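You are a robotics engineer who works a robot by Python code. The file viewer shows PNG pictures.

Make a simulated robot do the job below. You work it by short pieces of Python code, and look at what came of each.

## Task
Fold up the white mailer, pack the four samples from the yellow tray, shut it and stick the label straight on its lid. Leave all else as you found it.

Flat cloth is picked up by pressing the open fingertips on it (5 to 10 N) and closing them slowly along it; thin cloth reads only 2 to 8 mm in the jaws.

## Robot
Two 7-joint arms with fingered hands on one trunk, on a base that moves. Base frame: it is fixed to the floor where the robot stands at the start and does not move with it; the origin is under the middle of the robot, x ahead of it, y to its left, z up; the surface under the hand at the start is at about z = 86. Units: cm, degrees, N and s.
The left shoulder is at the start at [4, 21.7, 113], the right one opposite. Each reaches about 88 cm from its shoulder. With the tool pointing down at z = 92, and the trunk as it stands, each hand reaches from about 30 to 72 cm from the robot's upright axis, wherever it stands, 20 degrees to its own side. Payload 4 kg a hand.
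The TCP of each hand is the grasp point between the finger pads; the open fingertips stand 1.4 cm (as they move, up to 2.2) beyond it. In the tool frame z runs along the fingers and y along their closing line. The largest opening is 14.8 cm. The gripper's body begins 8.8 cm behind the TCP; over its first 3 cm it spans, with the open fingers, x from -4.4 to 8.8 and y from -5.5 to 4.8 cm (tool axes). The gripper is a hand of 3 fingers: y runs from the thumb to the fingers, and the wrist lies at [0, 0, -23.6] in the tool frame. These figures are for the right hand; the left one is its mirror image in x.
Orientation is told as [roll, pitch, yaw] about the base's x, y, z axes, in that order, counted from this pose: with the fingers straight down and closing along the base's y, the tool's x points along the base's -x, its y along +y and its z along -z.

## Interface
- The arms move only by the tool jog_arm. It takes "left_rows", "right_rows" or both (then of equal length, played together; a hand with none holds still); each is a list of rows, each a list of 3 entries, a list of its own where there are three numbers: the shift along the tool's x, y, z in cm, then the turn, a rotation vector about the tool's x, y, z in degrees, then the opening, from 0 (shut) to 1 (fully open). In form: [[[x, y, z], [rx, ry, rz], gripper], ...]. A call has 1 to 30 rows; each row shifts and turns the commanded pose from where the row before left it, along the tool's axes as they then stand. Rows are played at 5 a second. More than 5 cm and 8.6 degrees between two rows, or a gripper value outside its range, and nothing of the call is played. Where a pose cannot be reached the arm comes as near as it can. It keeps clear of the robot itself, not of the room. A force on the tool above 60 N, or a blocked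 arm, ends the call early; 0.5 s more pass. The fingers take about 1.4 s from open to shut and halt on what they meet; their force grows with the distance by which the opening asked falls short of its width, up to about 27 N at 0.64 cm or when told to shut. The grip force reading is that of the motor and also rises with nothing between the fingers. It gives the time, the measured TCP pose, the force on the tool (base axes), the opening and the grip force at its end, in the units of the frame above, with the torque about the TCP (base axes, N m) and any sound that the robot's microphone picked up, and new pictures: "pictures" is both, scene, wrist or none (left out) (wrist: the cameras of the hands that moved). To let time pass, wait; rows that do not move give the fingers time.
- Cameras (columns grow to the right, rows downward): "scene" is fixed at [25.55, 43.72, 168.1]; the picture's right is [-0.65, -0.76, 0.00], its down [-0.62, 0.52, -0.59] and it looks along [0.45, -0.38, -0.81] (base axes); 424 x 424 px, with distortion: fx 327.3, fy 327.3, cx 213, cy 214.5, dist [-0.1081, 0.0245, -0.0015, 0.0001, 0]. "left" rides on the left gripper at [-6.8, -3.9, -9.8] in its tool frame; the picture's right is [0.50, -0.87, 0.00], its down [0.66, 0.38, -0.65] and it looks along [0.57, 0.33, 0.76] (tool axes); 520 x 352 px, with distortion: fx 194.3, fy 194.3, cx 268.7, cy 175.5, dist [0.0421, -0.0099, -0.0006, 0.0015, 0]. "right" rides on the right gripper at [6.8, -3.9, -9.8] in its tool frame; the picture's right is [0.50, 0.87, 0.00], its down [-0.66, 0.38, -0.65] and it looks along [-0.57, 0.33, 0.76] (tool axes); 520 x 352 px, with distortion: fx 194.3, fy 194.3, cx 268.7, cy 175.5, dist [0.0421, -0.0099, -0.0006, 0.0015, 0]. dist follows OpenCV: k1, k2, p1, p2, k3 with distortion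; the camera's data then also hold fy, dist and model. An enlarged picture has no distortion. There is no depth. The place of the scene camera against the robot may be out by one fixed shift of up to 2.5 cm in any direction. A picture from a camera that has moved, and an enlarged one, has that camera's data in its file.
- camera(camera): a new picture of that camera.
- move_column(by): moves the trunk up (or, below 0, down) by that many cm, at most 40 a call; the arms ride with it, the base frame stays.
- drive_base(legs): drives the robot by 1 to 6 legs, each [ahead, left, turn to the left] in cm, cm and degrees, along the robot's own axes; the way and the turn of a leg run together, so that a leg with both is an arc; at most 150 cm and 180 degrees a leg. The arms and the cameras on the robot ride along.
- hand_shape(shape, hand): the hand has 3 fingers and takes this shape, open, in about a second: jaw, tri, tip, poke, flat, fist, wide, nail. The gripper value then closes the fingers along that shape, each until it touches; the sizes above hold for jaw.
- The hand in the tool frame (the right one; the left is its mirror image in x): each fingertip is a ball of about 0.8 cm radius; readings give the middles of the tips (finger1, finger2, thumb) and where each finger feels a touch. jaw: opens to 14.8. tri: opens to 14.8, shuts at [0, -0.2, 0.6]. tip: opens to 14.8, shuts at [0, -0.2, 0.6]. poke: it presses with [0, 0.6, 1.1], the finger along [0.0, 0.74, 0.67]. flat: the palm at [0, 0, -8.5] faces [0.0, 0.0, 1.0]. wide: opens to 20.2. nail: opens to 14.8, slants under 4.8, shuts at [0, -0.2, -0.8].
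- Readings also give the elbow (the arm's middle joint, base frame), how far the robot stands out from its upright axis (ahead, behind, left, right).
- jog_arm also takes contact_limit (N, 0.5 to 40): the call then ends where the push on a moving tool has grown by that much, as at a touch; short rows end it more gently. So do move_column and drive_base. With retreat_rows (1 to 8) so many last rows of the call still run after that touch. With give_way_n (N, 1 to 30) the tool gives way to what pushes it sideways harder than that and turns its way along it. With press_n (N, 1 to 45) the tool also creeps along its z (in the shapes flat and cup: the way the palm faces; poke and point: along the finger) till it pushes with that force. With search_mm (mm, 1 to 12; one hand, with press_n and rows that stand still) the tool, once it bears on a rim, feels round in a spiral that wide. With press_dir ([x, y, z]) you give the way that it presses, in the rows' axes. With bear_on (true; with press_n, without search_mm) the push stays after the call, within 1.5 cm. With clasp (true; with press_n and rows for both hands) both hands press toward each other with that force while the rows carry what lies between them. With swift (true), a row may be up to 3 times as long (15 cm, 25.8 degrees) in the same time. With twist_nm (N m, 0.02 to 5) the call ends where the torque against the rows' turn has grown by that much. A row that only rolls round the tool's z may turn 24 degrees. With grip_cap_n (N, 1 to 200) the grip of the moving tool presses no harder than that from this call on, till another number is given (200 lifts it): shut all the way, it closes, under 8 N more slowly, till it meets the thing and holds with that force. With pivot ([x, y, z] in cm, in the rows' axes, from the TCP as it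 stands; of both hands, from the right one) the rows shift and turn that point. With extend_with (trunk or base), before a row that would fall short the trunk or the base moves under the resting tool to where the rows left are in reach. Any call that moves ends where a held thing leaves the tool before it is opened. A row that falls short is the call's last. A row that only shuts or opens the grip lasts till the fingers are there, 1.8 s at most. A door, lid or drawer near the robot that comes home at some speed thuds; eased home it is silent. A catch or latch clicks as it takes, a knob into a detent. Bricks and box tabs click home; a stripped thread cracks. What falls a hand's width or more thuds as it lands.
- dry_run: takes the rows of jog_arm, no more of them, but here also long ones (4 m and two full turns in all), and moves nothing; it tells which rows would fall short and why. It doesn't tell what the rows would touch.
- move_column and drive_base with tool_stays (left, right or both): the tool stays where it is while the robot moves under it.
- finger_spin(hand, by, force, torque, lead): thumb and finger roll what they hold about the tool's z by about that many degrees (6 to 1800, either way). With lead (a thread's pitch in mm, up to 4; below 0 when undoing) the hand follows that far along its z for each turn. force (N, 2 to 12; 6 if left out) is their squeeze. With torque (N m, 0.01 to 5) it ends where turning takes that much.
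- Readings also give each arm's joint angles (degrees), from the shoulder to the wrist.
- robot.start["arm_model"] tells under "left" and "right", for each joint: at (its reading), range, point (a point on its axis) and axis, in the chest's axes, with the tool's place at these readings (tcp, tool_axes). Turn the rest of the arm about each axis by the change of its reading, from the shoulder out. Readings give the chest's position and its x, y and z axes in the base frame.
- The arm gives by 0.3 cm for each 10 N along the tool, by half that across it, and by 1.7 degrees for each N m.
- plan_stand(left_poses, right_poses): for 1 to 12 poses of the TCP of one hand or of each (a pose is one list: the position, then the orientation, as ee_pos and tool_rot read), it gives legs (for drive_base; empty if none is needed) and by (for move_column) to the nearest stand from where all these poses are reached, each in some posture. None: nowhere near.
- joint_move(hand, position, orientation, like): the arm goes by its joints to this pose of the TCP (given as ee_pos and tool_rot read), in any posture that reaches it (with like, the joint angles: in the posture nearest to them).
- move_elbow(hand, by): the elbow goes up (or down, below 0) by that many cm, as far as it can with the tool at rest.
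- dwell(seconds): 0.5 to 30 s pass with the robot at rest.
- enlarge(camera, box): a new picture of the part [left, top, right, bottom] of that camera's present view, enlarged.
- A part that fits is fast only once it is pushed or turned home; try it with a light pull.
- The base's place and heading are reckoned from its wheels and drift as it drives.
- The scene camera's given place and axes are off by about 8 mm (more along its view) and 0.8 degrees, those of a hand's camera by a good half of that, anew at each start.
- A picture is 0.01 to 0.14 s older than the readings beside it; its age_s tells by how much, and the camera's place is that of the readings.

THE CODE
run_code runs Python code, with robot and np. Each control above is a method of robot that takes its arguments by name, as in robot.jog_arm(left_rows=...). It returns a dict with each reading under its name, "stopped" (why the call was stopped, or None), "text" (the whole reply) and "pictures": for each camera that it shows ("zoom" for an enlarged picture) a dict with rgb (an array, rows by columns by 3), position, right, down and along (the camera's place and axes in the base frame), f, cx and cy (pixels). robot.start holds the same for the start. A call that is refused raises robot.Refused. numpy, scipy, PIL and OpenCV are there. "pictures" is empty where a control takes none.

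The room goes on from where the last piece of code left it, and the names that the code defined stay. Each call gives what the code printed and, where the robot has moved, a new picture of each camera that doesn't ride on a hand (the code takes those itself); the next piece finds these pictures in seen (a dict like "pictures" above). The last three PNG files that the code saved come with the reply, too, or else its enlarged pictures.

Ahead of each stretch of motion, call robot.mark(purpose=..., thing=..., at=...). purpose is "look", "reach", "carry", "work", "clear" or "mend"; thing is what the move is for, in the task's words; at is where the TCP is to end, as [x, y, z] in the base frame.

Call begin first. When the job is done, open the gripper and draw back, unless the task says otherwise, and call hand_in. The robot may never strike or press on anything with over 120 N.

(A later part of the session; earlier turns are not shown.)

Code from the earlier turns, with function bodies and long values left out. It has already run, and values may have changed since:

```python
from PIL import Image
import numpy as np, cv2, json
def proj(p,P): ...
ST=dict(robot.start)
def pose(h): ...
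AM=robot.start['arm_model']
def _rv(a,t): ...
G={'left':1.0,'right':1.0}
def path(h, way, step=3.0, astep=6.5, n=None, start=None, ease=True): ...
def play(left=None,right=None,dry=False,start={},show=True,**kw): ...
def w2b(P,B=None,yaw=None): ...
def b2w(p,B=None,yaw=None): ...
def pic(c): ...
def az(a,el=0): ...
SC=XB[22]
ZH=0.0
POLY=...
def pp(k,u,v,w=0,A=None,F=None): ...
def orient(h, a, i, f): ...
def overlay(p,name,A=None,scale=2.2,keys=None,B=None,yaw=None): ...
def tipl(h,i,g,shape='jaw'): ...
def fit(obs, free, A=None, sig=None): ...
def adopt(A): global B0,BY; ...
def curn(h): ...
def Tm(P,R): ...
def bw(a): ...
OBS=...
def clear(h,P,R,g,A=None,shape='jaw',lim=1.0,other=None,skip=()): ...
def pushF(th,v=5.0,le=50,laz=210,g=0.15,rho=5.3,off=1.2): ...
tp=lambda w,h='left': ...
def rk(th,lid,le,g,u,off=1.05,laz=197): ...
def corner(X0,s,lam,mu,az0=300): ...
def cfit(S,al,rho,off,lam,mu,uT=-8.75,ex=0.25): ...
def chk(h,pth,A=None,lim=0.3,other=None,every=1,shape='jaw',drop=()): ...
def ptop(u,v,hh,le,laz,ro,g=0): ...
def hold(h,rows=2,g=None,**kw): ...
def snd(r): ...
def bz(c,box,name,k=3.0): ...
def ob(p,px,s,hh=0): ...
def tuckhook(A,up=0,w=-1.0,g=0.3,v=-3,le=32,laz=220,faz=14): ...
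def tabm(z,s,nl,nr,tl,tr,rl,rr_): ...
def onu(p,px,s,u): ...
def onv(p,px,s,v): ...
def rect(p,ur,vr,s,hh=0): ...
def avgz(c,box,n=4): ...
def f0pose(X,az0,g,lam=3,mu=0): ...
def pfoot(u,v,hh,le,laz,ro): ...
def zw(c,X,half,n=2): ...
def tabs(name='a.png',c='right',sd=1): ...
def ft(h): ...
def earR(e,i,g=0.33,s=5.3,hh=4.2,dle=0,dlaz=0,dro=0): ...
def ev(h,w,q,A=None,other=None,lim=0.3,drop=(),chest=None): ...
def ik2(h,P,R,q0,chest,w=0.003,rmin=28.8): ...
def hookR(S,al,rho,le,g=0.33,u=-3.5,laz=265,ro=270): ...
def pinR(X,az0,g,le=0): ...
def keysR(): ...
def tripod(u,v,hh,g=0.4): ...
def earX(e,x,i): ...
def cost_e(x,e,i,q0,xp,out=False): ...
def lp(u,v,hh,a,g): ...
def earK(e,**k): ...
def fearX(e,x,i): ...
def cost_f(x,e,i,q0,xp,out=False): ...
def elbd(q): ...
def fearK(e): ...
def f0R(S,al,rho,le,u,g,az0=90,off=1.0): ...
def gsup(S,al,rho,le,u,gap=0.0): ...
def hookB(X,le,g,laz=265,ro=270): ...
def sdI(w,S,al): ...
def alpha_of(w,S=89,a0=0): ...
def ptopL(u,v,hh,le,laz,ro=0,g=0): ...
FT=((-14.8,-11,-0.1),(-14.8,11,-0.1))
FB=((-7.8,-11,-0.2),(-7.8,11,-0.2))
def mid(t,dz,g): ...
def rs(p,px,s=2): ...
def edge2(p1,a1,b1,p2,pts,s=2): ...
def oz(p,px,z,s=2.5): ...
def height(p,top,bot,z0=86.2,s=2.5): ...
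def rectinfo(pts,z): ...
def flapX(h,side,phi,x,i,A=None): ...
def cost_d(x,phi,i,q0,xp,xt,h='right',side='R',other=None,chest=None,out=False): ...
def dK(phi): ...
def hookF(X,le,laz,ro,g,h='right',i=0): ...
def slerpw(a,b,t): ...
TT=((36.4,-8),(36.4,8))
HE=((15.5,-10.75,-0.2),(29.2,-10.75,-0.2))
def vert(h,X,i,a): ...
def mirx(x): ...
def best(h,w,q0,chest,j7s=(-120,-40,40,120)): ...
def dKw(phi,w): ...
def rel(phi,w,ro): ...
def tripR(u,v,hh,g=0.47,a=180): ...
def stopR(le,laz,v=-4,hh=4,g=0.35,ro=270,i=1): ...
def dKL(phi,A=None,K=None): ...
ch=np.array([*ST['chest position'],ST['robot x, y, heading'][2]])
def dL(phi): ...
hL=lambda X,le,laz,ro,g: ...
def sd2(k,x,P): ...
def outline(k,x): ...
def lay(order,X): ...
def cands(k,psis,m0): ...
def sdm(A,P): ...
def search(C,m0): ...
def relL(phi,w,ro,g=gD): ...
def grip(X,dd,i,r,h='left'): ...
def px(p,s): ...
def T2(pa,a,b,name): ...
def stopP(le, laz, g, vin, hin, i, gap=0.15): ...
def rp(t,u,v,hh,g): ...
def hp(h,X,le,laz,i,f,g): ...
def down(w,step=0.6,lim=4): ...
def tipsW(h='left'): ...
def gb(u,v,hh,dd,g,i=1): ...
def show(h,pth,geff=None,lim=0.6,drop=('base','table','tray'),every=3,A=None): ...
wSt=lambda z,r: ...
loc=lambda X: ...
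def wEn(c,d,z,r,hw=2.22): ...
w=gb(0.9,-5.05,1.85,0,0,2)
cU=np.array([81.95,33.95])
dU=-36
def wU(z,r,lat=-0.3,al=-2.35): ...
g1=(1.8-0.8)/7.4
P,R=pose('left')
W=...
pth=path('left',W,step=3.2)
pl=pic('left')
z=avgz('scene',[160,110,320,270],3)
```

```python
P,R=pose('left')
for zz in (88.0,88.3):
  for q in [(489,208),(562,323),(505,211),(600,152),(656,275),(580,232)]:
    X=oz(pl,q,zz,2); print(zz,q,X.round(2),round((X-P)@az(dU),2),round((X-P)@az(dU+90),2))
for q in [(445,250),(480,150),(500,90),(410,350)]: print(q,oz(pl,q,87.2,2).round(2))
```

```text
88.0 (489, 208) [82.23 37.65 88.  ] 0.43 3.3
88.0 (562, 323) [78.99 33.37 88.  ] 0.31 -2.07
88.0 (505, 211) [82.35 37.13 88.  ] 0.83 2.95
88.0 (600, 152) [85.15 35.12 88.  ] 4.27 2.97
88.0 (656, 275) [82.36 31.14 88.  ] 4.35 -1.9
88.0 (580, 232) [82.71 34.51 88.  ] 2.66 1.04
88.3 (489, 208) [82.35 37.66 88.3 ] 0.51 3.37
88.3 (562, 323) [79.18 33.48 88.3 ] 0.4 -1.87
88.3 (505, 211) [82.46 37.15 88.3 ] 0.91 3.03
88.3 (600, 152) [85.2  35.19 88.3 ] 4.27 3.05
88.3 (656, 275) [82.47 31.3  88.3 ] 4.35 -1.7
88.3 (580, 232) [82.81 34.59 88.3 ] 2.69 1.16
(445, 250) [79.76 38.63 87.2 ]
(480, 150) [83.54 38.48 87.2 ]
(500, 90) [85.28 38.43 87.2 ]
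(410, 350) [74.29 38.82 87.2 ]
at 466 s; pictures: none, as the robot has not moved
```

```python
X=P-az(dU)*0.2+az(dU+90)*0.1; X[2]=88.15
w=grip(X,dU,2,1.8)
r=down(w); print(tipsW('left'))
pl=pic('left');Image.fromarray(pl['rgb']).resize((1040,704),Image.LANCZOS).save('a.png')
```

```text
t 468.1 stopped: None
  left [79.65, 35.28, 88.19] [0.0, 0.0, 54.0] F [0.5, 0.2, -0.1] gap 2.02 grip 0.1 q [71.0, 45.0, -91.7, 59.6, -118.1, 82.7, -25.7] elbow [55.61, 47.58, 121.96]
  > left joints allow a turn about the tool's z of: [140.0, -220.0]
  > stops so far: 3
[[79.83 37.09 87.58]
 [78.09 34.5  87.59]
 [81.06 34.27 87.6 ]]
at 468 s; pictures: scene, a.png
```

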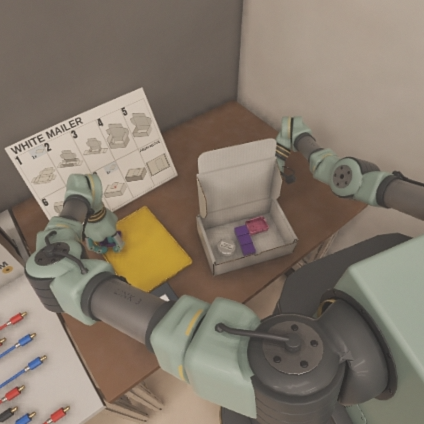

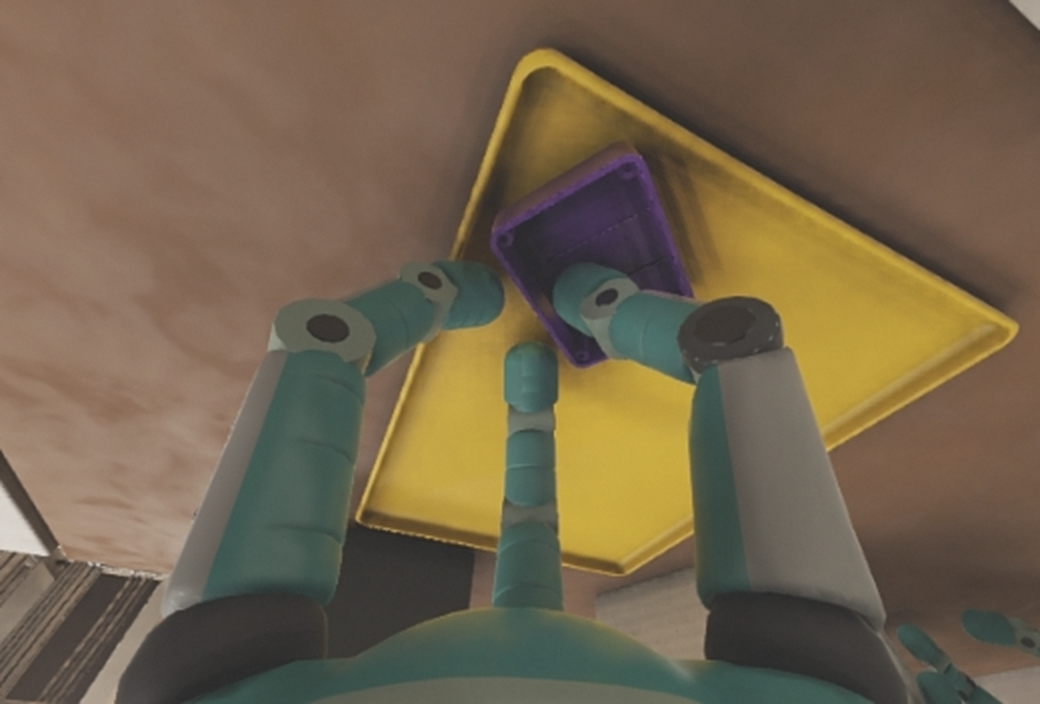

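```python
r=hold('left',rows=3,g=0.0)
print(ST['left_fingertips'])
pl=pic('left');Image.fromarray(pl['rgb']).resize((1040,704),Image.LANCZOS).save('a.png')
P,R=pose('left')
W=[(P+[0,0,2.6],R,0),gb(5.5,32,9.0,-9,0,2),gb(-1.0,23,11,-4,0,2),gb(-4.8,14,11.8,0,0,2),gb(-4.8,4.5,11.0,0,0,2),gb(-3.9,-3.6,8.8,0,0,2),gb(-3.7,-5.25,5.2,0,0,2)]
pth=path('left',W,step=3.0)
show('left',pth,lim=1.0,every=4)
play(left=pth,dry=True)
```

```text
t 469.9 stopped: None
  left [79.64, 35.27, 88.2] [0.0, 0.0, 54.0] F [0.2, -1.0, 0.1] gap 0.04 grip 6.9 q [71.0, 45.0, -91.7, 59.6, -118.1, 82.7, -25.6] elbow [55.61, 47.58, 121.96]
  > left_mean force: [-0.06, 0.09, 0.23]
  > left_touch: [[-0.54, 0.12, 0.49], [0.32, 0.1, 0.58], [0.01, -0.34, 0.66]]
  > right_mean force: [-0.18, -0.15, -0.06]
  > left joints allow a turn about the tool's z of: [140.0, -220.0]
  > stops so far: 3
[[-0.71, 0.64, 0.51], [0.62, 0.49, 0.56], [0.0, -0.81, 0.6]]
0 [ 9.  37.3  3.7] [  72.   45.  -92.   59. -118.   84.  -27.] 0.0 {}
4 [ 6.4 33.3  8.4] [  77.   50.  -93.   78. -122.   90.  -12.] 0.0 {}
8 [ 0.4 25.2 10.7] [  77.   53.  -92.  103. -129.   96.   12.] 0.0 {}
12 [-4.8 14.1 11.8] [  76.   45.  -90.  119. -136.  104.   38.] 0.0 {}
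16 [-4.7  3.  10.8] [  74.   28.  -91.  115. -140.  107.   49.] 0.0 {}
20 [-3.8 -4.1  8.3] [  72.   16.  -92.  106. -142.  107.   52.] 0.0 {}
22 [-3.7 -5.2  5.2] [  69.   14.  -93.  102. -145.  104.   52.] 0.0 {}
every row is in reach
left fingertips at the last pose, as now bent (base frame): [[51.1, 2.0, 90.9], [50.7, 0.8, 90.8], [52.1, 0.8, 90.8]]
at 470 s; pictures: scene, a.png
```

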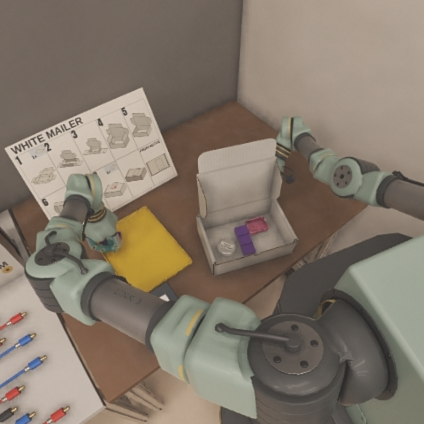

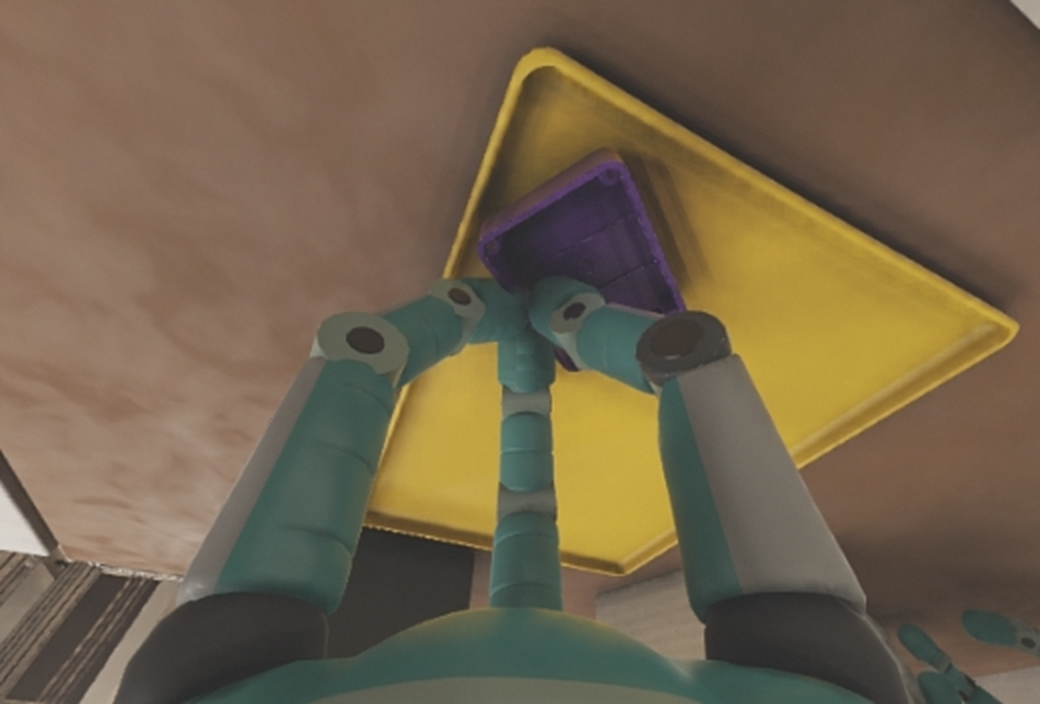

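```python
robot.mark(purpose='carry',thing='purple enclosure sample',at=b2w([-3.7,-5.3,1.85]).tolist())
r=play(left=pth)
pl=pic('left');Image.fromarray(pl['rgb']).resize((1040,704),Image.LANCZOS).save('a.png')
print(w2b(pose('left')[0]).round(2))
```

```text
t 475.7 stopped: None
  left [51.45, 1.32, 91.2] [0.0, 0.0, 66.9] F [0.2, -0.2, -0.2] gap 0.08 grip 8.5 q [69.4, 14.3, -93.8, 103.1, -144.4, 104.0, 53.0] elbow [57.03, 28.64, 118.26]
  > left_touch: [[-0.38, 0.24, 0.53], [0.22, 0.23, 0.53], [-0.01, -0.22, 0.61]]
  > left joints allow a turn about the tool's z of: [250.0, -130.0]
  > stops so far: 3
[-3.84 -4.96  5.02]
at 476 s; pictures: scene, a.png
```

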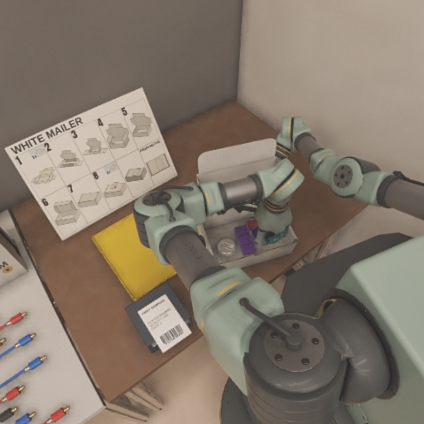

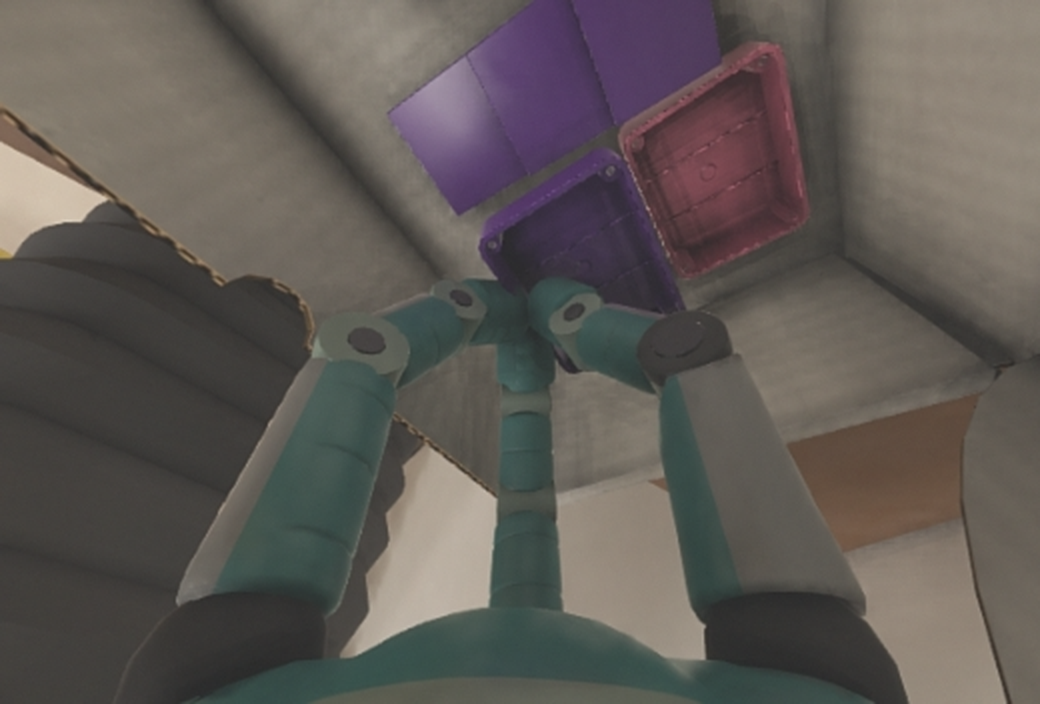

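```python
P,R=pose('left')
for q in [(618,152),(684,305),(479,243),(492,226),(600,152),(560,368)]: print('purple',q,w2b(oz(pl,q,P[2]-0.2,2)).round(2))
for q in [(619,135),(679,273),(778,45),(808,215)]: print('pink',q,w2b(oz(pl,q,86.18+1.7,2)).round(2))
for q,h in [((458,213),0.85),((530,174),0.85),((530,174),1.7),((617,123),1.7),((388,113),0.85)]: print('step',q,w2b(oz(pl,q,86.18+h,2)).round(2))
for q,h in [((498,497),7.0),((225,285),7.0),((10,115),7.0),((800,443),7.4),((990,385),7.4),((835,255),0),((690,305),0),((440,278),0),((215,10),0)]: print('box',q,w2b(oz(pl,q,86.18+h,2)).round(2))
```

```text
purple (618, 152) [ 0.83 -1.63  4.82]
purple (684, 305) [ 0.9  -6.72  4.82]
purple (479, 243) [-3.41 -1.79  4.82]
purple (492, 226) [-2.82 -1.57  4.82]
purple (600, 152) [ 0.46 -1.4   4.82]
purple (560, 368) [-3.71 -7.11  4.82]
pink (619, 135) [ 1.16 -2.13  1.7 ]
pink (679, 273) [ 1.31 -7.65  1.7 ]
pink (778, 45) [ 5.56 -2.36  1.7 ]
pink (808, 215) [ 5.71 -7.72  1.7 ]
step (458, 213) [-4.86 -1.69  0.85]
step (530, 174) [-1.88 -1.89  0.85]
step (530, 174) [-1.75 -1.69  1.7 ]
step (617, 123) [ 1.23 -1.81  1.7 ]
step (388, 113) [-4.81  1.88  0.85]
box (498, 497) [ -8.27 -10.16   7.  ]
box (225, 285) [-8.39  1.03  7.  ]
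box (10, 115) [-8.36  4.96  7.  ]
box (800, 443) [  2.31 -11.62   7.4 ]
box (990, 385) [  6.93 -11.32   7.4 ]
box (835, 255) [  7.1  -11.25   0.  ]
box (690, 305) [  1.35 -10.66   0.  ]
box (440, 278) [-7.64 -3.73  0.  ]
box (215, 10) [-7.58  6.2   0.  ]
at 476 s; pictures: none, as the robot has not moved
```

```python
W=[gb(-3.9,-5.35,3.9,0,0,2),gb(-3.9,-5.38,1.82,0,0,2)]
r=play(left=path('left',W,step=0.7),contact_limit=3); print(w2b(pose('left')[0]).round(2))
pl=pic('left');Image.fromarray(pl['rgb']).resize((1040,704),Image.LANCZOS).save('a.png')
```

```text
t 477.6 stopped: None
  left [51.18, 0.74, 88.14] [0.1, -0.1, 67.4] F [-0.6, 0.7, -0.1] gap 0.1 grip 8.8 q [66.2, 13.1, -95.0, 99.6, -146.2, 101.2, 53.4] elbow [56.43, 27.98, 116.32]
  > left_touch: [[-0.3, 0.29, 0.48], [0.27, 0.2, 0.47], [0.02, -0.25, 0.59]]
  > left joints allow a turn about the tool's z of: [250.0, -130.0]
  > stops so far: 3
[-3.86 -5.6   1.96]
at 478 s; pictures: scene, a.png
```

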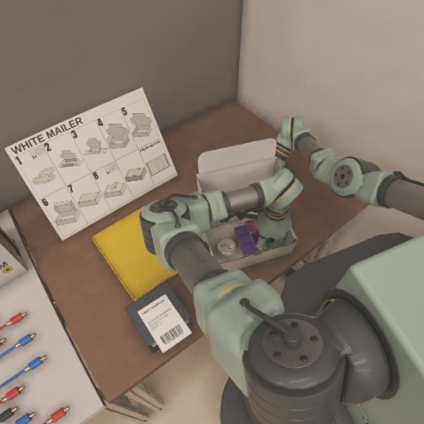

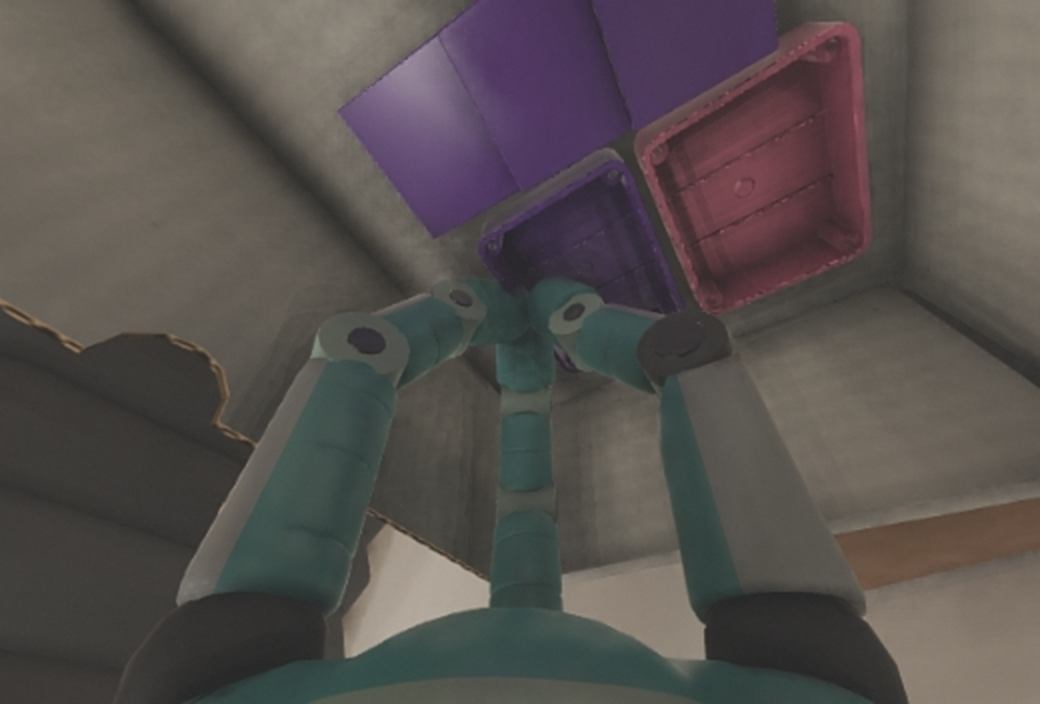

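```python
robot.mark(purpose='clear',thing='purple enclosure sample',at=pose('left')[0].tolist())
hold('left',rows=2,g=(1.6-0.8)/7.4)
pl=pic('left');Image.fromarray(pl['rgb']).resize((1040,704),Image.LANCZOS).save('a.png')
print({k:np.array(v).round(1).tolist() for k,v in POLY.items() if k in('lid','tuck','dL','dR','front','back')})
print(OBS)
```

```text
t 479.1 stopped: None
  left [51.2, 0.77, 88.14] [0.1, -0.1, 67.4] F [0.4, 0.0, -0.9] gap 1.67 grip 0.1 q [66.2, 13.2, -95.0, 99.6, -146.3, 101.2, 53.4] elbow [56.43, 27.98, 116.32]
  > left_mean force: [0.12, 0.15, -0.02]
  > right_mean force: [-0.04, -0.03, 0.02]
  > left joints allow a turn about the tool's z of: [250.0, -130.0]
  > stops so far: 3
{'back': [[7.8, -11.6], [14.9, -11.6], [14.9, 11.6], [7.8, 11.6]], 'front': [[-7.8, -11.7], [-14.8, -11.7], [-14.8, 11.7], [-7.8, 11.7]], 'lid': [[14.9, -10.8], [29.8, -10.8], [29.8, 10.8], [14.9, 10.8]], 'tuck': [[29.8, -10.3], [34.3, -10.3], [35.8, -9.7], [36.4, -8.2], [36.4, 8.2], [35.8, 9.7], [34.3, 10.3], [29.8, 10.3]], 'dL': [[15.0, 10.7], [15.2, 11.9], [16.0, 13.2], [18.2, 15.3], [21.4, 17.0], [27.0, 17.0], [29.2, 10.7]], 'dR': [[15.0, -10.7], [15.2, -11.9], [16.0, -13.2], [18.2, -15.3], [21.4, -17.0], [27.0, -17.0], [29.2, -10.7]]}
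{'block': ([53.0, 36.4, 89.8], [5.3, 5.85, 3.85], -3.5), 'label': ([46.2, 36.9, 93.6], [2.1, 3.9, 0.1], -3.5), 'tray': ([74.3, 29.0, 86.6], [12.8, 10.2, 0.75], -3.5)}
at 479 s; pictures: scene, a.png
```

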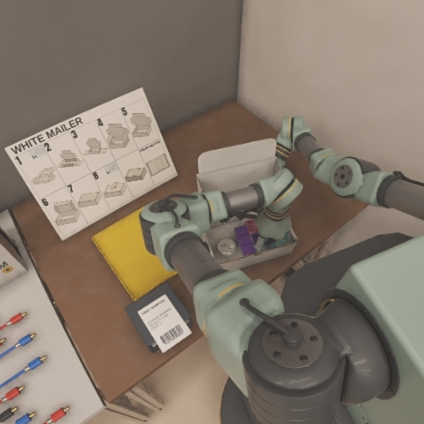

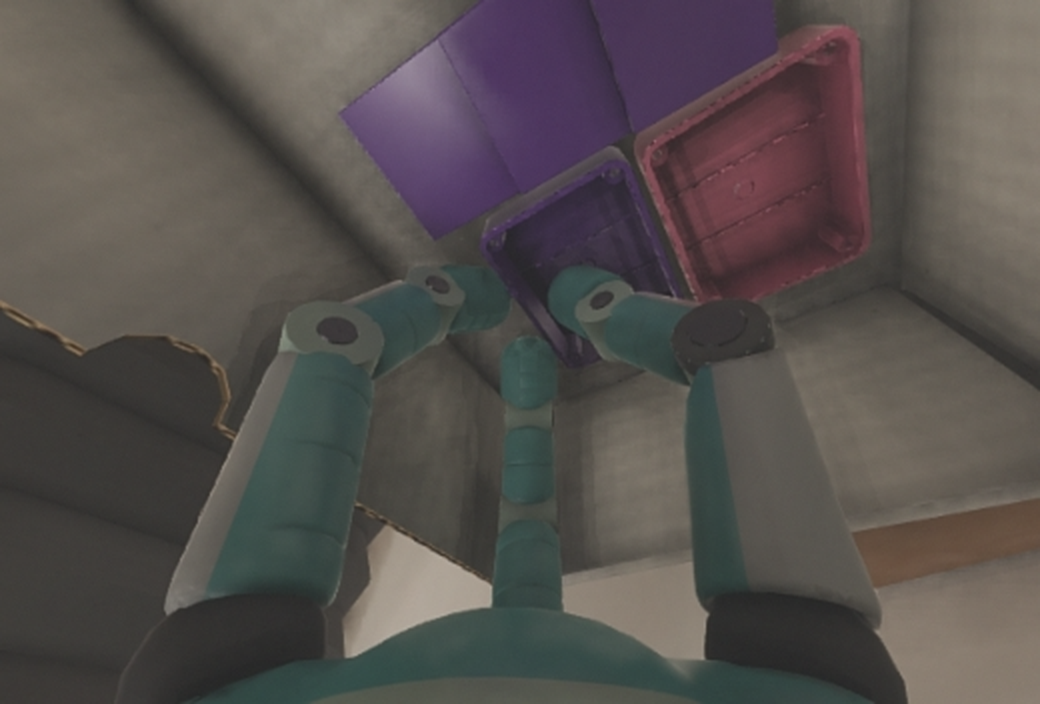

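```python
V0=-5.2
def uh(k,u,A=None,w=0,v=None): return w2b(pp(k,u,V0/SC if v is None else v,w,A=A))[[0,2]]
def d2(a): return np.array([np.cos(np.radians(a)),np.sin(np.radians(a))])
print('ZH',ZH,'SC',SC)
for nm,k,u in(('H0','back',7.8),('H1','back',14.9),('H2','lid',29.8),('T','tuck',36.4),('FT','front',-14.8)):
    print(nm,[uh(k,u,w=w).round(2) for w in(0,ZH,2*ZH)])
def lean(le,i=0): return orient('left',bw([-np.sin(np.radians(le)),0,np.cos(np.radians(le))]),i,bw([-1,0,0]))
def tipat(S,le,g,i=0,v=None):
    R=lean(le,i); return b2w([S[0],V0 if v is None else v,S[1]])-R@tipl('left',i,g),R,g
def chain(b,ph1,tau):
    A={'back':b,'lid':ph1-b,'tuck':tau}; return A,uh('lid',29.8,A),uh('tuck',36.4,A)
def Lg(b,ph1,tau,s,d,rad=0.92):
    A,H2,T=chain(b,ph1,tau); H2t=uh('tuck',29.8,A)
    S=H2t+d2(ph1+tau)*s+d2(ph1+tau-90)*rad; Q=H2-d2(ph1)*d+d2(ph1-90)*rad
    e=Q-S; le=np.degrees(np.arctan2(e[1],e[0])); r=np.linalg.norm(e)/1.5
    return tipat(S,le,(r-0.8)/7.4),A,le,r,S,T
q=np.array(ST['left_joint angles'],float)
seq=[(tipat([-4,20],0,0),None),(tipat([9.3,31],0,0),None),(tipat([4,29],0,0),{'back':96,'lid':0,'tuck':0}),(tipat([2,22.6],0,0),{'tuck':95})]
for b,ph,tau,s,d in[(89,85,98,5.5,0.3),(96,110,98,5.3,1.2),(94,135,98,5.0,2.5),(90,155,98,4.6,4),(89,160,98,4.4,4.3)]:
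    w,A,le,r,S,T=Lg(b,ph,tau,s,d); print(ph,round(le,1),round(r,2),S.round(2),T.round(2)); seq.append((w,A))
for w,A in seq:
    q,e=ik2('left',w[0],w[1],q,ch); c={k:v for k,v in clear('left',*w,lim=0.8,other=curn('right'),A=A).items()}
    print(w2b(w[0]).round(1),q.round(0),round(e,2),c)
print(AM['left']['range'])
play(left=[gb(-3.9,-5.3,10,0,0.1,2)]+[w for w,A in seq],dry=True)
```

```text
ZH 0.0 SC 0.9896104349415786
H0 [array([7.72, 0.  ]), array([7.72, 0.  ]), array([7.72, 0.  ])]
H1 [array([7.84, 7.03]), array([7.84, 7.03]), array([7.84, 7.03])]
H2 [array([ 9.25, 21.7 ]), array([ 9.25, 21.7 ]), array([ 9.25, 21.7 ])]
T [array([ 9.88, 28.2 ]), array([ 9.88, 28.2 ]), array([ 9.88, 28.2 ])]
FT [array([-8.32,  6.9 ]), array([-8.32,  6.9 ]), array([-8.32,  6.9 ])]
85 -8.9 4.34 [ 3.59 22.35] [ 2.6  21.37]
110 7.7 4.3 [-3.17 19.17] [-3.83 17.78]
135 20.6 4.39 [-6.94 14.  ] [-7.13 12.22]
155 27.7 4.7 [-7.87  9.13] [-7.55  7.01]
160 29.6 4.73 [-7.83  7.96] [-7.37  5.68]
[-3.2 -5.2 20.6] [  77.   13.  -76.  108. -146.  131.  100.] 0.0 {}
[10.1 -5.2 31.6] [  94.    5.  -77.   69. -138.  131.   73.] 0.0 {}
[ 4.8 -5.2 29.6] [  90.   10.  -75.   87. -140.  133.   84.] 0.0 {'tip0-tuck': 0.3, 'f1-tuck': 0.6, 'tip1-tuck': 0.0, 'f2-tuck': 0.6, 'tip2-tuck': 0.0}
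[ 2.8 -5.2 23.2] [  82.   11.  -75.   94. -144.  130.   90.] 0.0 {'tip0-tuck': 0.1, 'f1-tuck': 0.3, 'tip1-tuck': -0.2, 'f2-tuck': 0.3, 'tip2-tuck': -0.2}
[ 8.  -5.2 22.3] [  84.    5.  -78.   68. -138.  129.   72.] 0.0 {'f1-lid': 0.3, 'tip1-lid': -0.2, 'f2-lid': 0.3, 'tip2-lid': -0.2, 'tip0-tuck': -0.2, 'f1-tuck': 0.5, 'tip1-tuck': 0.1, 'f2-tuck': 0.5, 'tip2-tuck': 0.1}
[ 1.  -5.2 20.3] [  77.   13.  -76.  105. -154.  130.   97.] 0.0 {'f1-lid': 0.3, 'tip1-lid': -0.2, 'f2-lid': 0.3, 'tip2-lid': -0.2, 'tip0-tuck': -0.2, 'f1-tuck': 0.6, 'tip1-tuck': 0.7, 'f2-tuck': 0.6, 'tip2-tuck': 0.7}
[-3.  -5.2 16.1] [  79.   15.  -92.  123. -162.  119.  123.] 0.0 {'f1-lid': 0.5, 'tip1-lid': -0.2, 'f2-lid': 0.5, 'tip2-lid': -0.2, 'tip0-tuck': -0.2}
[-4.  -5.2 11.8] [  90.    8. -116.  126. -162.  100.  152.] 0.01 {'f1-lid': 0.6, 'tip1-lid': -0.2, 'f2-lid': 0.6, 'tip2-lid': -0.2, 'tip0-tuck': -0.2, 'tip1-dR': 0.8}
[-4.  -5.2 10.8] [  94.    4. -124.  126. -162.   94.  162.] 0.0 {'tip0-front': 0.3, 'f1-lid': 0.6, 'tip1-lid': -0.2, 'f2-lid': 0.6, 'tip2-lid': -0.2, 'tip0-tuck': -0.2, 'tip1-dR': 0.7}
[[-66.0, 170.0], [-23.0, 147.0], [-147.0, 147.0], [2.0, 144.0], [-164.0, 164.0], [-164.0, 164.0], [-172.0, 172.0]]
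every row is in reach
left fingertips at the last pose, as now bent (base frame): [[50.2, 1.6, 95.7], [51.5, -0.4, 96.9], [52.6, 2.1, 96.9]]
at 479 s; pictures: scene
```

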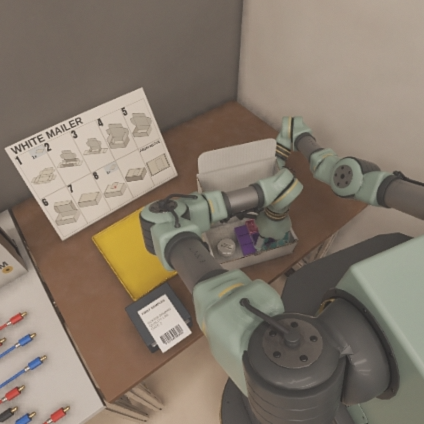

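```python
def gv(u,hh,le=0,g=0,v=None,yaw=0):
    R=_rv([0,0,1],np.radians(yaw))@lean(le); return b2w([u,V0 if v is None else v,hh]),R,g
gq=G['left']
W=[gb(-3.9,-5.4,4.8,0,gq,2),gv(-3.7,11,0,gq,yaw=-50,v=-5.0),gv(-2.5,22,0,0.05,yaw=-22),gv(1.0,29.6,0,0,yaw=-6),gv(6,32,0,0),gv(10.15,31.2,0,0)]
pL=path('left',W,step=3.2)
Pr,Rr=pose('right'); print(ft('right'))
pR=path('right',[(Pr+bw([-0.55,0,0]),Rr,G['right'])],n=len(pL))
show('left',pL,lim=1.0,every=4)
d=play(left=pL,right=pR,dry=True)
if 'every row is in reach' in d['text']:
    robot.mark(purpose='reach',thing="mailer's tuck flap",at=b2w([10.15,V0,29.6]).tolist())
    r=play(left=pL,right=pR,grip_cap_n=200)
    print(ft('left'),ft('right'))
    pl=pic('left');Image.fromarray(pl['rgb']).resize((1040,704),Image.LANCZOS).save('a.png')
    pr=pic('right');Image.fromarray(pr['rgb']).resize((1040,704),Image.LANCZOS).save('b.png')
    zs=avgz('scene',[160,90,360,290],3); zs['rgb']=zs['rgb'].astype(np.uint8); overlay(zs,'c.png')
```

```text
[[ 9.89 -4.58  5.42]
 [14.04 -5.45  2.47]
 [ 9.88 -8.47  2.02]]
0 [-3.9 -5.5  3.5] [  67.   13.  -94.  100. -145.  102.   53.] 0.0 {'f1-feR': 0.9, 'f1-sR': 1.0, 'f1-tR': 0.4, 'f1-iR': 0.2}
1 [-3.9 -5.4  5.2] [  69.   14.  -94.  102. -144.  104.   53.] 0.0 {'f1-iR': 0.9}
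4 [-3.7 -5.  11.7] [  74.   15.  -89.  106. -142.  112.   62.] 0.0 {}
8 [-2.6 -5.2 21.4] [  82.   14.  -80.  107. -139.  125.   80.] 0.0 {}
12 [ 2.9 -5.2 31. ] [  92.   11.  -76.   91. -136.  132.   85.] 0.0 {}
16 [10.2 -5.2 31.2] [  95.    6.  -79.   69. -136.  129.   74.] 0.0 {}
every row is in reach
left fingertips at the last pose, as now bent (base frame): [[62.7, -3.7, 116.8], [64.4, -5.9, 116.9], [65.5, -3.4, 116.8]]
right fingertips at the last pose, as now bent (base frame): [[63.4, -3.2, 91.6], [66.9, -5.6, 88.7], [61.9, -6.8, 88.2]]
t 483.9 stopped: None
  left [64.33, -4.43, 117.31] [-0.3, 0.0, 127.0] F [-0.3, -0.7, -1.5] gap 0.0 grip 26.7 q [95.7, 5.7, -79.3, 71.3, -134.7, 128.3, 75.6] elbow [57.6, 22.56, 135.07]
  right [64.02, -5.57, 90.01] [32.1, 34.4, -34.6] F [0.2, -0.9, -0.2] gap 4.44 grip 0.2 q [52.7, -11.1, 25.6, 37.6, 138.7, 140.7, 61.3] elbow [40.23, -11.9, 111.19]
  > right_touch: [[4.7, 1.91, -0.66], -, -]
  > left joints allow a turn about the tool's z of: [250.0, -110.0]
  > right joints allow a turn about the tool's z of: [120.0, -240.0]
  > stops so far: 3
[[ 9.68 -5.44 30.64]
 [10.57 -5.74 30.68]
 [10.54 -4.84 30.65]] [[ 8.71 -4.45  5.64]
 [12.96 -5.33  2.54]
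 [ 8.74 -8.44  2.02]]
at 484 s; pictures: scene, a.png, b.png, c.png
```

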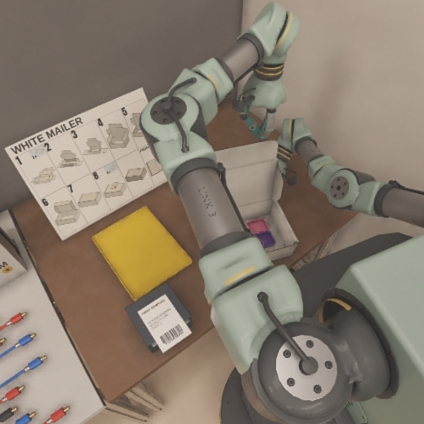

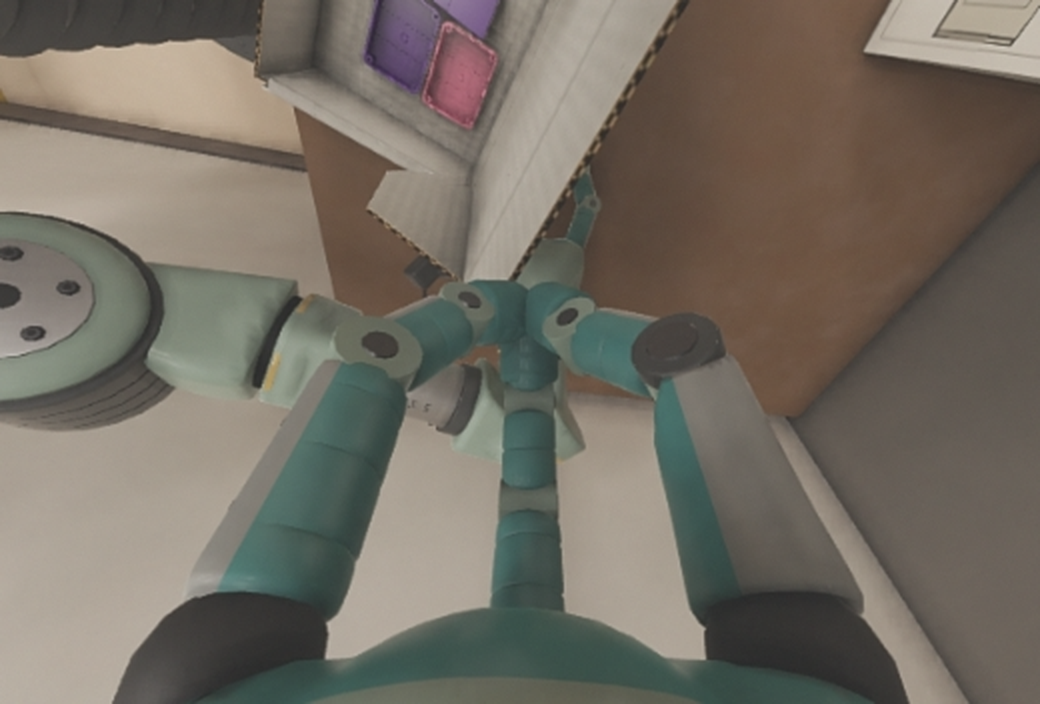

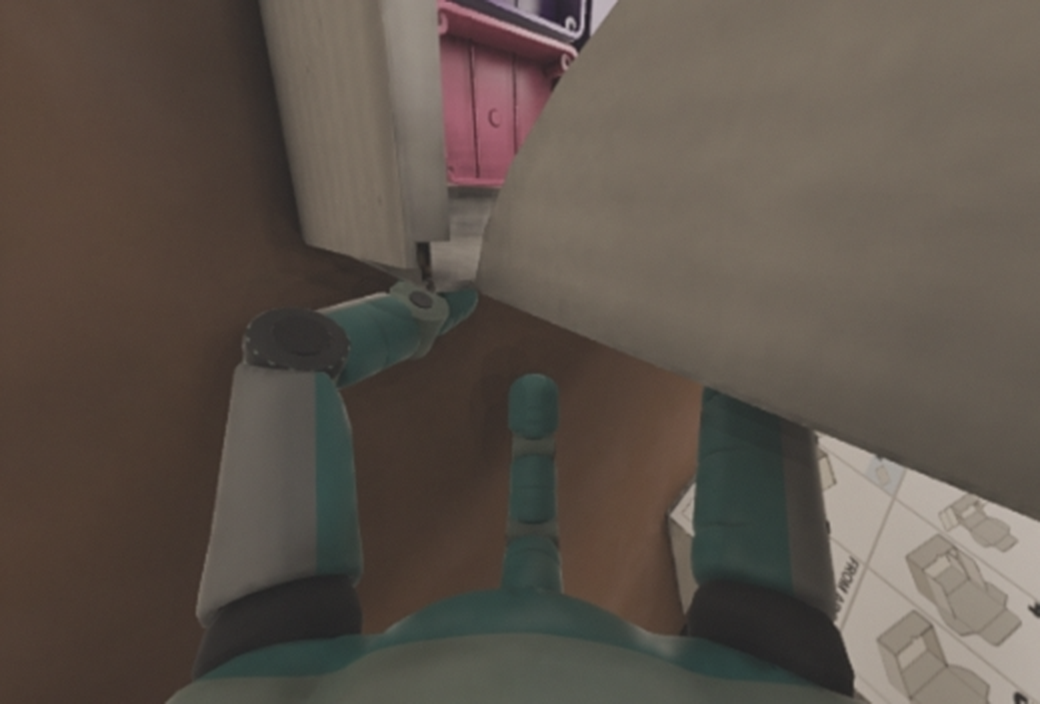

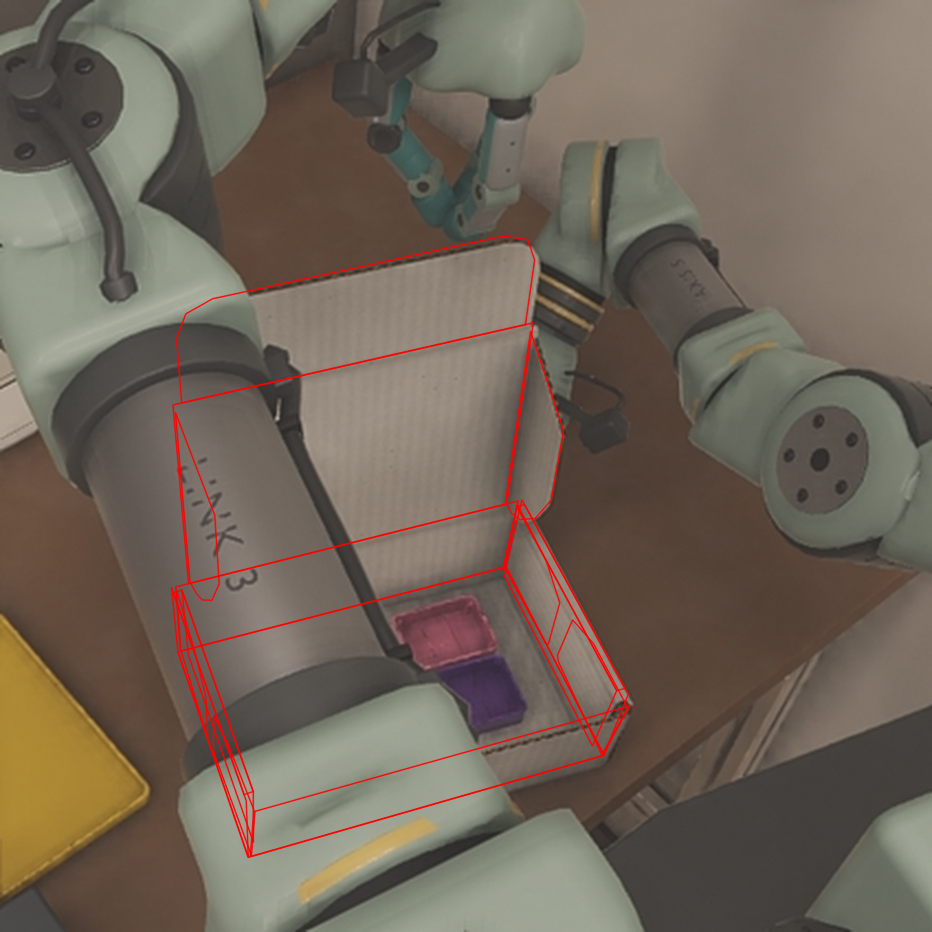

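```python
overlay(pl,'a.png',scale=2)
z1=avgz('scene',[230,130,330,230],4); Image.fromarray(z1['rgb'].astype(np.uint8)).resize((1000,1000),Image.LANCZOS).save('b.png')
z2=avgz('scene',[230,190,330,290],4); Image.fromarray(z2['rgb'].astype(np.uint8)).resize((1000,1000),Image.LANCZOS).save('c.png')
print(z1['rgb'].shape)
for q in [(683,0),(600,135),(514,275)]: print([w2b(oz(pl,q,86.18+h,2)).round(2) for h in(28.0,28.3)])
print(FT,FB,TT,HE)
```

```text
(424, 424, 3)
[array([ 9.67,  3.58, 28.  ]), array([ 9.61,  3.53, 28.3 ])]
[array([ 9.59,  0.21, 28.  ]), array([ 9.52,  0.24, 28.3 ])]
[array([ 9.47, -5.21, 28.  ]), array([ 9.4 , -5.05, 28.3 ])]
((-14.8, -11, -0.1), (-14.8, 11, -0.1)) ((-7.8, -11, -0.2), (-7.8, 11, -0.2)) ((36.4, -8), (36.4, 8)) ((15.5, -10.75, -0.2), (29.2, -10.75, -0.2))
at 484 s; pictures: a.png, b.png, c.png
```

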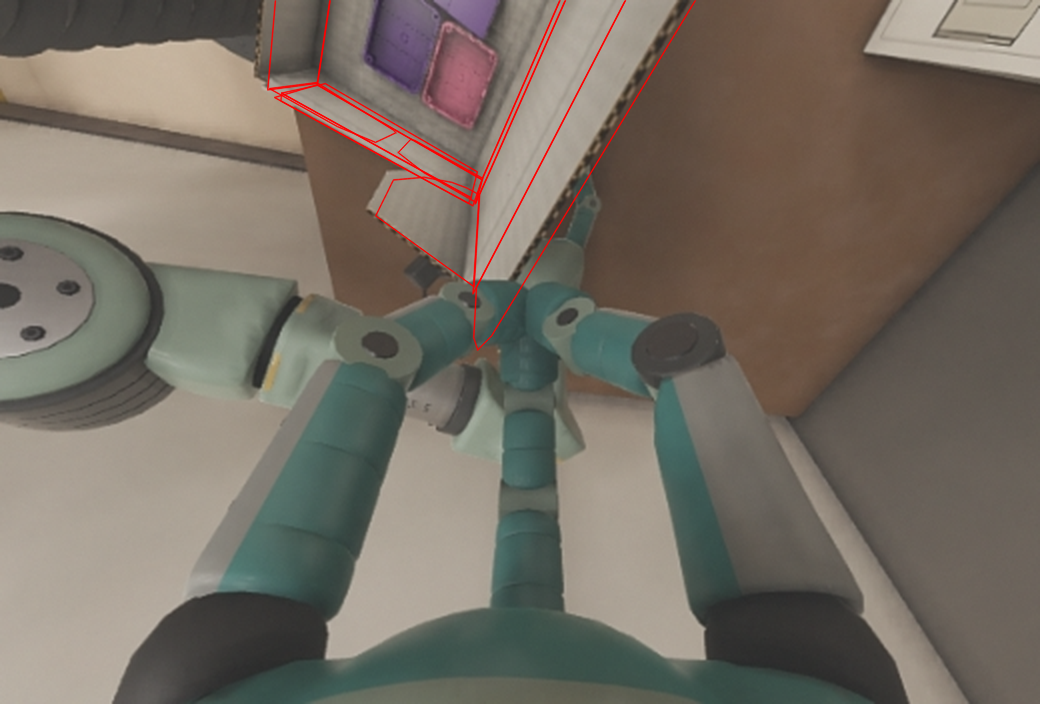

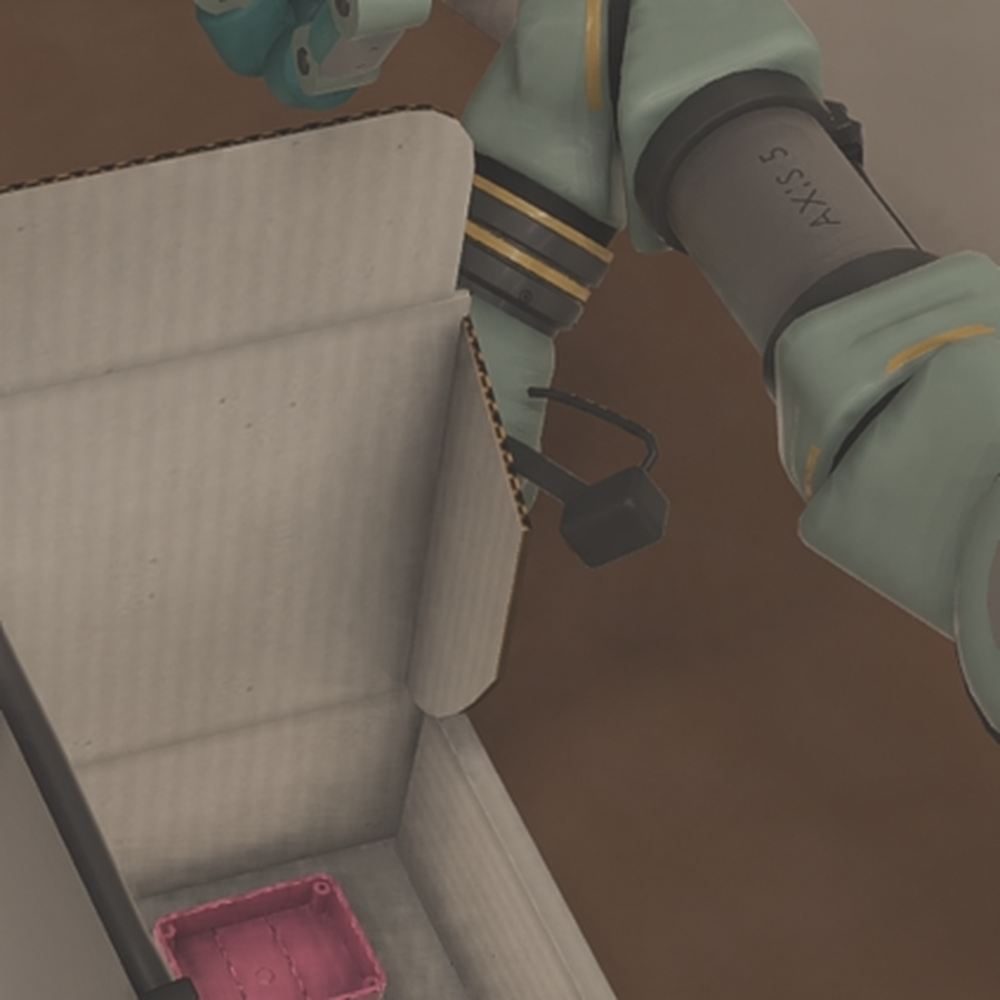

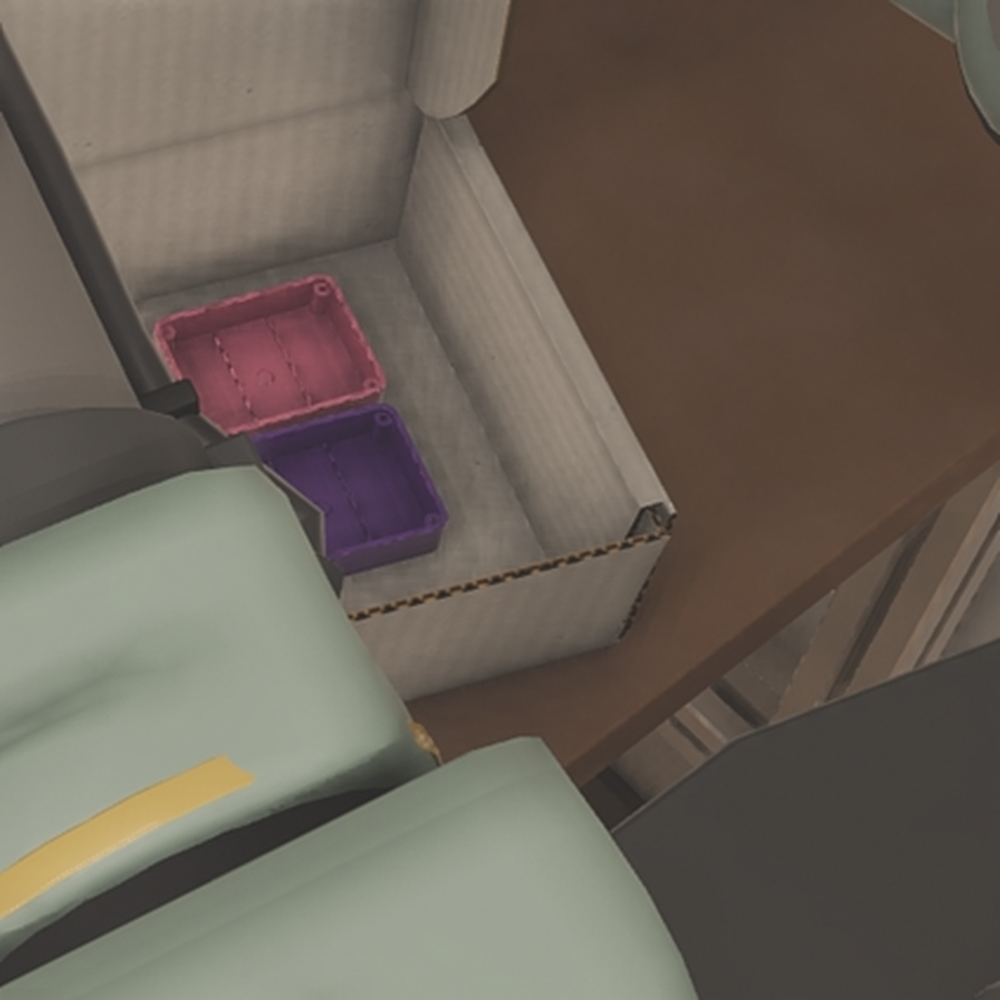

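```python
s=1000/424
TTm=((36.4,-8,-0.11),(36.4,8,-0.11))
obs=[(z2,s,'front',FT,(355,617)),(z2,s,'front',FT,(655,537)),(z2,s,'base',FB,(410,700)),(z2,s,'base',FB,(615,642)),
(z2,s,'base',((7.7,-10),(7.7,10)),(200,288)),(z2,s,'base',((7.7,-10),(7.7,10)),(390,241)),
(z2,s,'base',((-7,-11.1),(7,-11.1)),(400,248)),(z2,s,'base',((-7,-11.1),(7,-11.1)),(543,555)),
(z1,s,'tuck',TTm,(10,188)),(z1,s,'tuck',TTm,(400,109)),(z1,s,'lid',((29.8,-10),(29.8,10)),(10,395)),(z1,s,'lid',((29.8,-10),(29.8,10)),(455,295)),
(z1,s,'back',((14.9,-10),(14.9,10)),(90,766)),(z1,s,'back',((14.9,-10),(14.9,10)),(400,687)),
(pl,2,'tuck',TTm,(683,0)),(pl,2,'tuck',TTm,(514,275)),(pl,2,'front',FT,(263,5)),(pl,2,'front',FT,(257,70))]
A=fit(obs,['dx','dy','dyaw','back','lid','front'])
print(w2b(pp('tuck',36.4,-5.2,-0.11,A=A)).round(2))
# direct: planes through the edge in both cameras
def plane(p,a,b,s):
    o,d1=rs(p,a,s);_,d2_=rs(p,b,s); n=np.cross(d1,d2_); return n/np.linalg.norm(n),o
def edgeat(pls,v):
    M=[n for n,o in pls]+[bw([0,1,0])]; b=[n@o for n,o in pls]+[bw([0,1,0])@b2w([0,v,0])]
    return w2b(np.linalg.lstsq(np.array(M),np.array(b),rcond=None)[0])
print(edgeat([plane(z1,(10,188),(400,109),s),plane(pl,(683,0),(514,275),2)],-5.3).round(2))
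# where is the groove in the hand picture?
P,R=pose('left'); print(proj(pl,tipsW('left'))*2, w2b(pl['position']))
```

```text
{'dx': (-0.52, 0.1), 'dy': (0.31, 0.1), 'dyaw': (-0.96, 0.4), 'back': (87.28, 0.9), 'lid': (-2.6, 1.1), 'front': (86.78, 0.7)} max err 0.14
[ 9.45 -5.23 28.19]
[ 9.44 -5.3  28.12]
[[512.67 321.93]
 [531.58 339.02]
 [543.83 319.55]] [ 6.66  1.58 41.19]
at 484 s; pictures: none, as the robot has not moved
```

```python
Tw=b2w([9.45,-5.3,28.15]); adopt(A)
Tb=w2b(Tw); print(Tb.round(2))
W=[gv(Tb[0]+0.15,30.2,v=Tb[1]),gv(Tb[0]+0.15,29.0,v=Tb[1])]
r=play(left=path('left',W,step=0.35),contact_limit=3)
print(w2b(pose('left')[0]).round(2),ft('left'),ST.get('left_touch'))
def lookL(name='a.png',box=None):
    global pl
    pl=pic('left');Image.fromarray(pl['rgb']).resize((1040,704),Image.LANCZOS).save(name)
lookL()
z1=avgz('scene',[230,130,330,230],4); Image.fromarray(z1['rgb'].astype(np.uint8)).resize((1000,1000),Image.LANCZOS).save('b.png')
```

```text
B0 [56.39  4.71 86.18] yaw -23.8
[10.14 -5.22 28.15]
t 486.2 stopped: stopped in row 9 (left hand): the force on the tool changed by as much as was asked; the commanded pose now lies on the row's line, as far along as the tool got
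  left [63.55, -4.27, 116.0] [0.3, 0.1, 126.4] F [-0.6, 0.0, 1.1] gap 0.0 grip 26.6 q [93.3, 6.5, -77.9, 73.8, -136.6, 128.8, 76.2] elbow [58.0, 23.05, 133.38]
  > left joints allow a turn about the tool's z of: [260.0, -110.0]
  > stops so far: 3
  > stopped in row 9 (left hand): the force on the tool changed by as much as was asked; the commanded pose now lies on the row's line, as far along as the tool got
[10.17 -5.33 29.82] [[ 9.59 -5.52 29.33]
 [10.48 -5.81 29.37]
 [10.45 -4.92 29.34]] [[-0.3, 0.29, 0.48], [0.27, 0.2, 0.47], [0.02, -0.25, 0.59]]
at 486 s; pictures: scene, a.png, b.png
```

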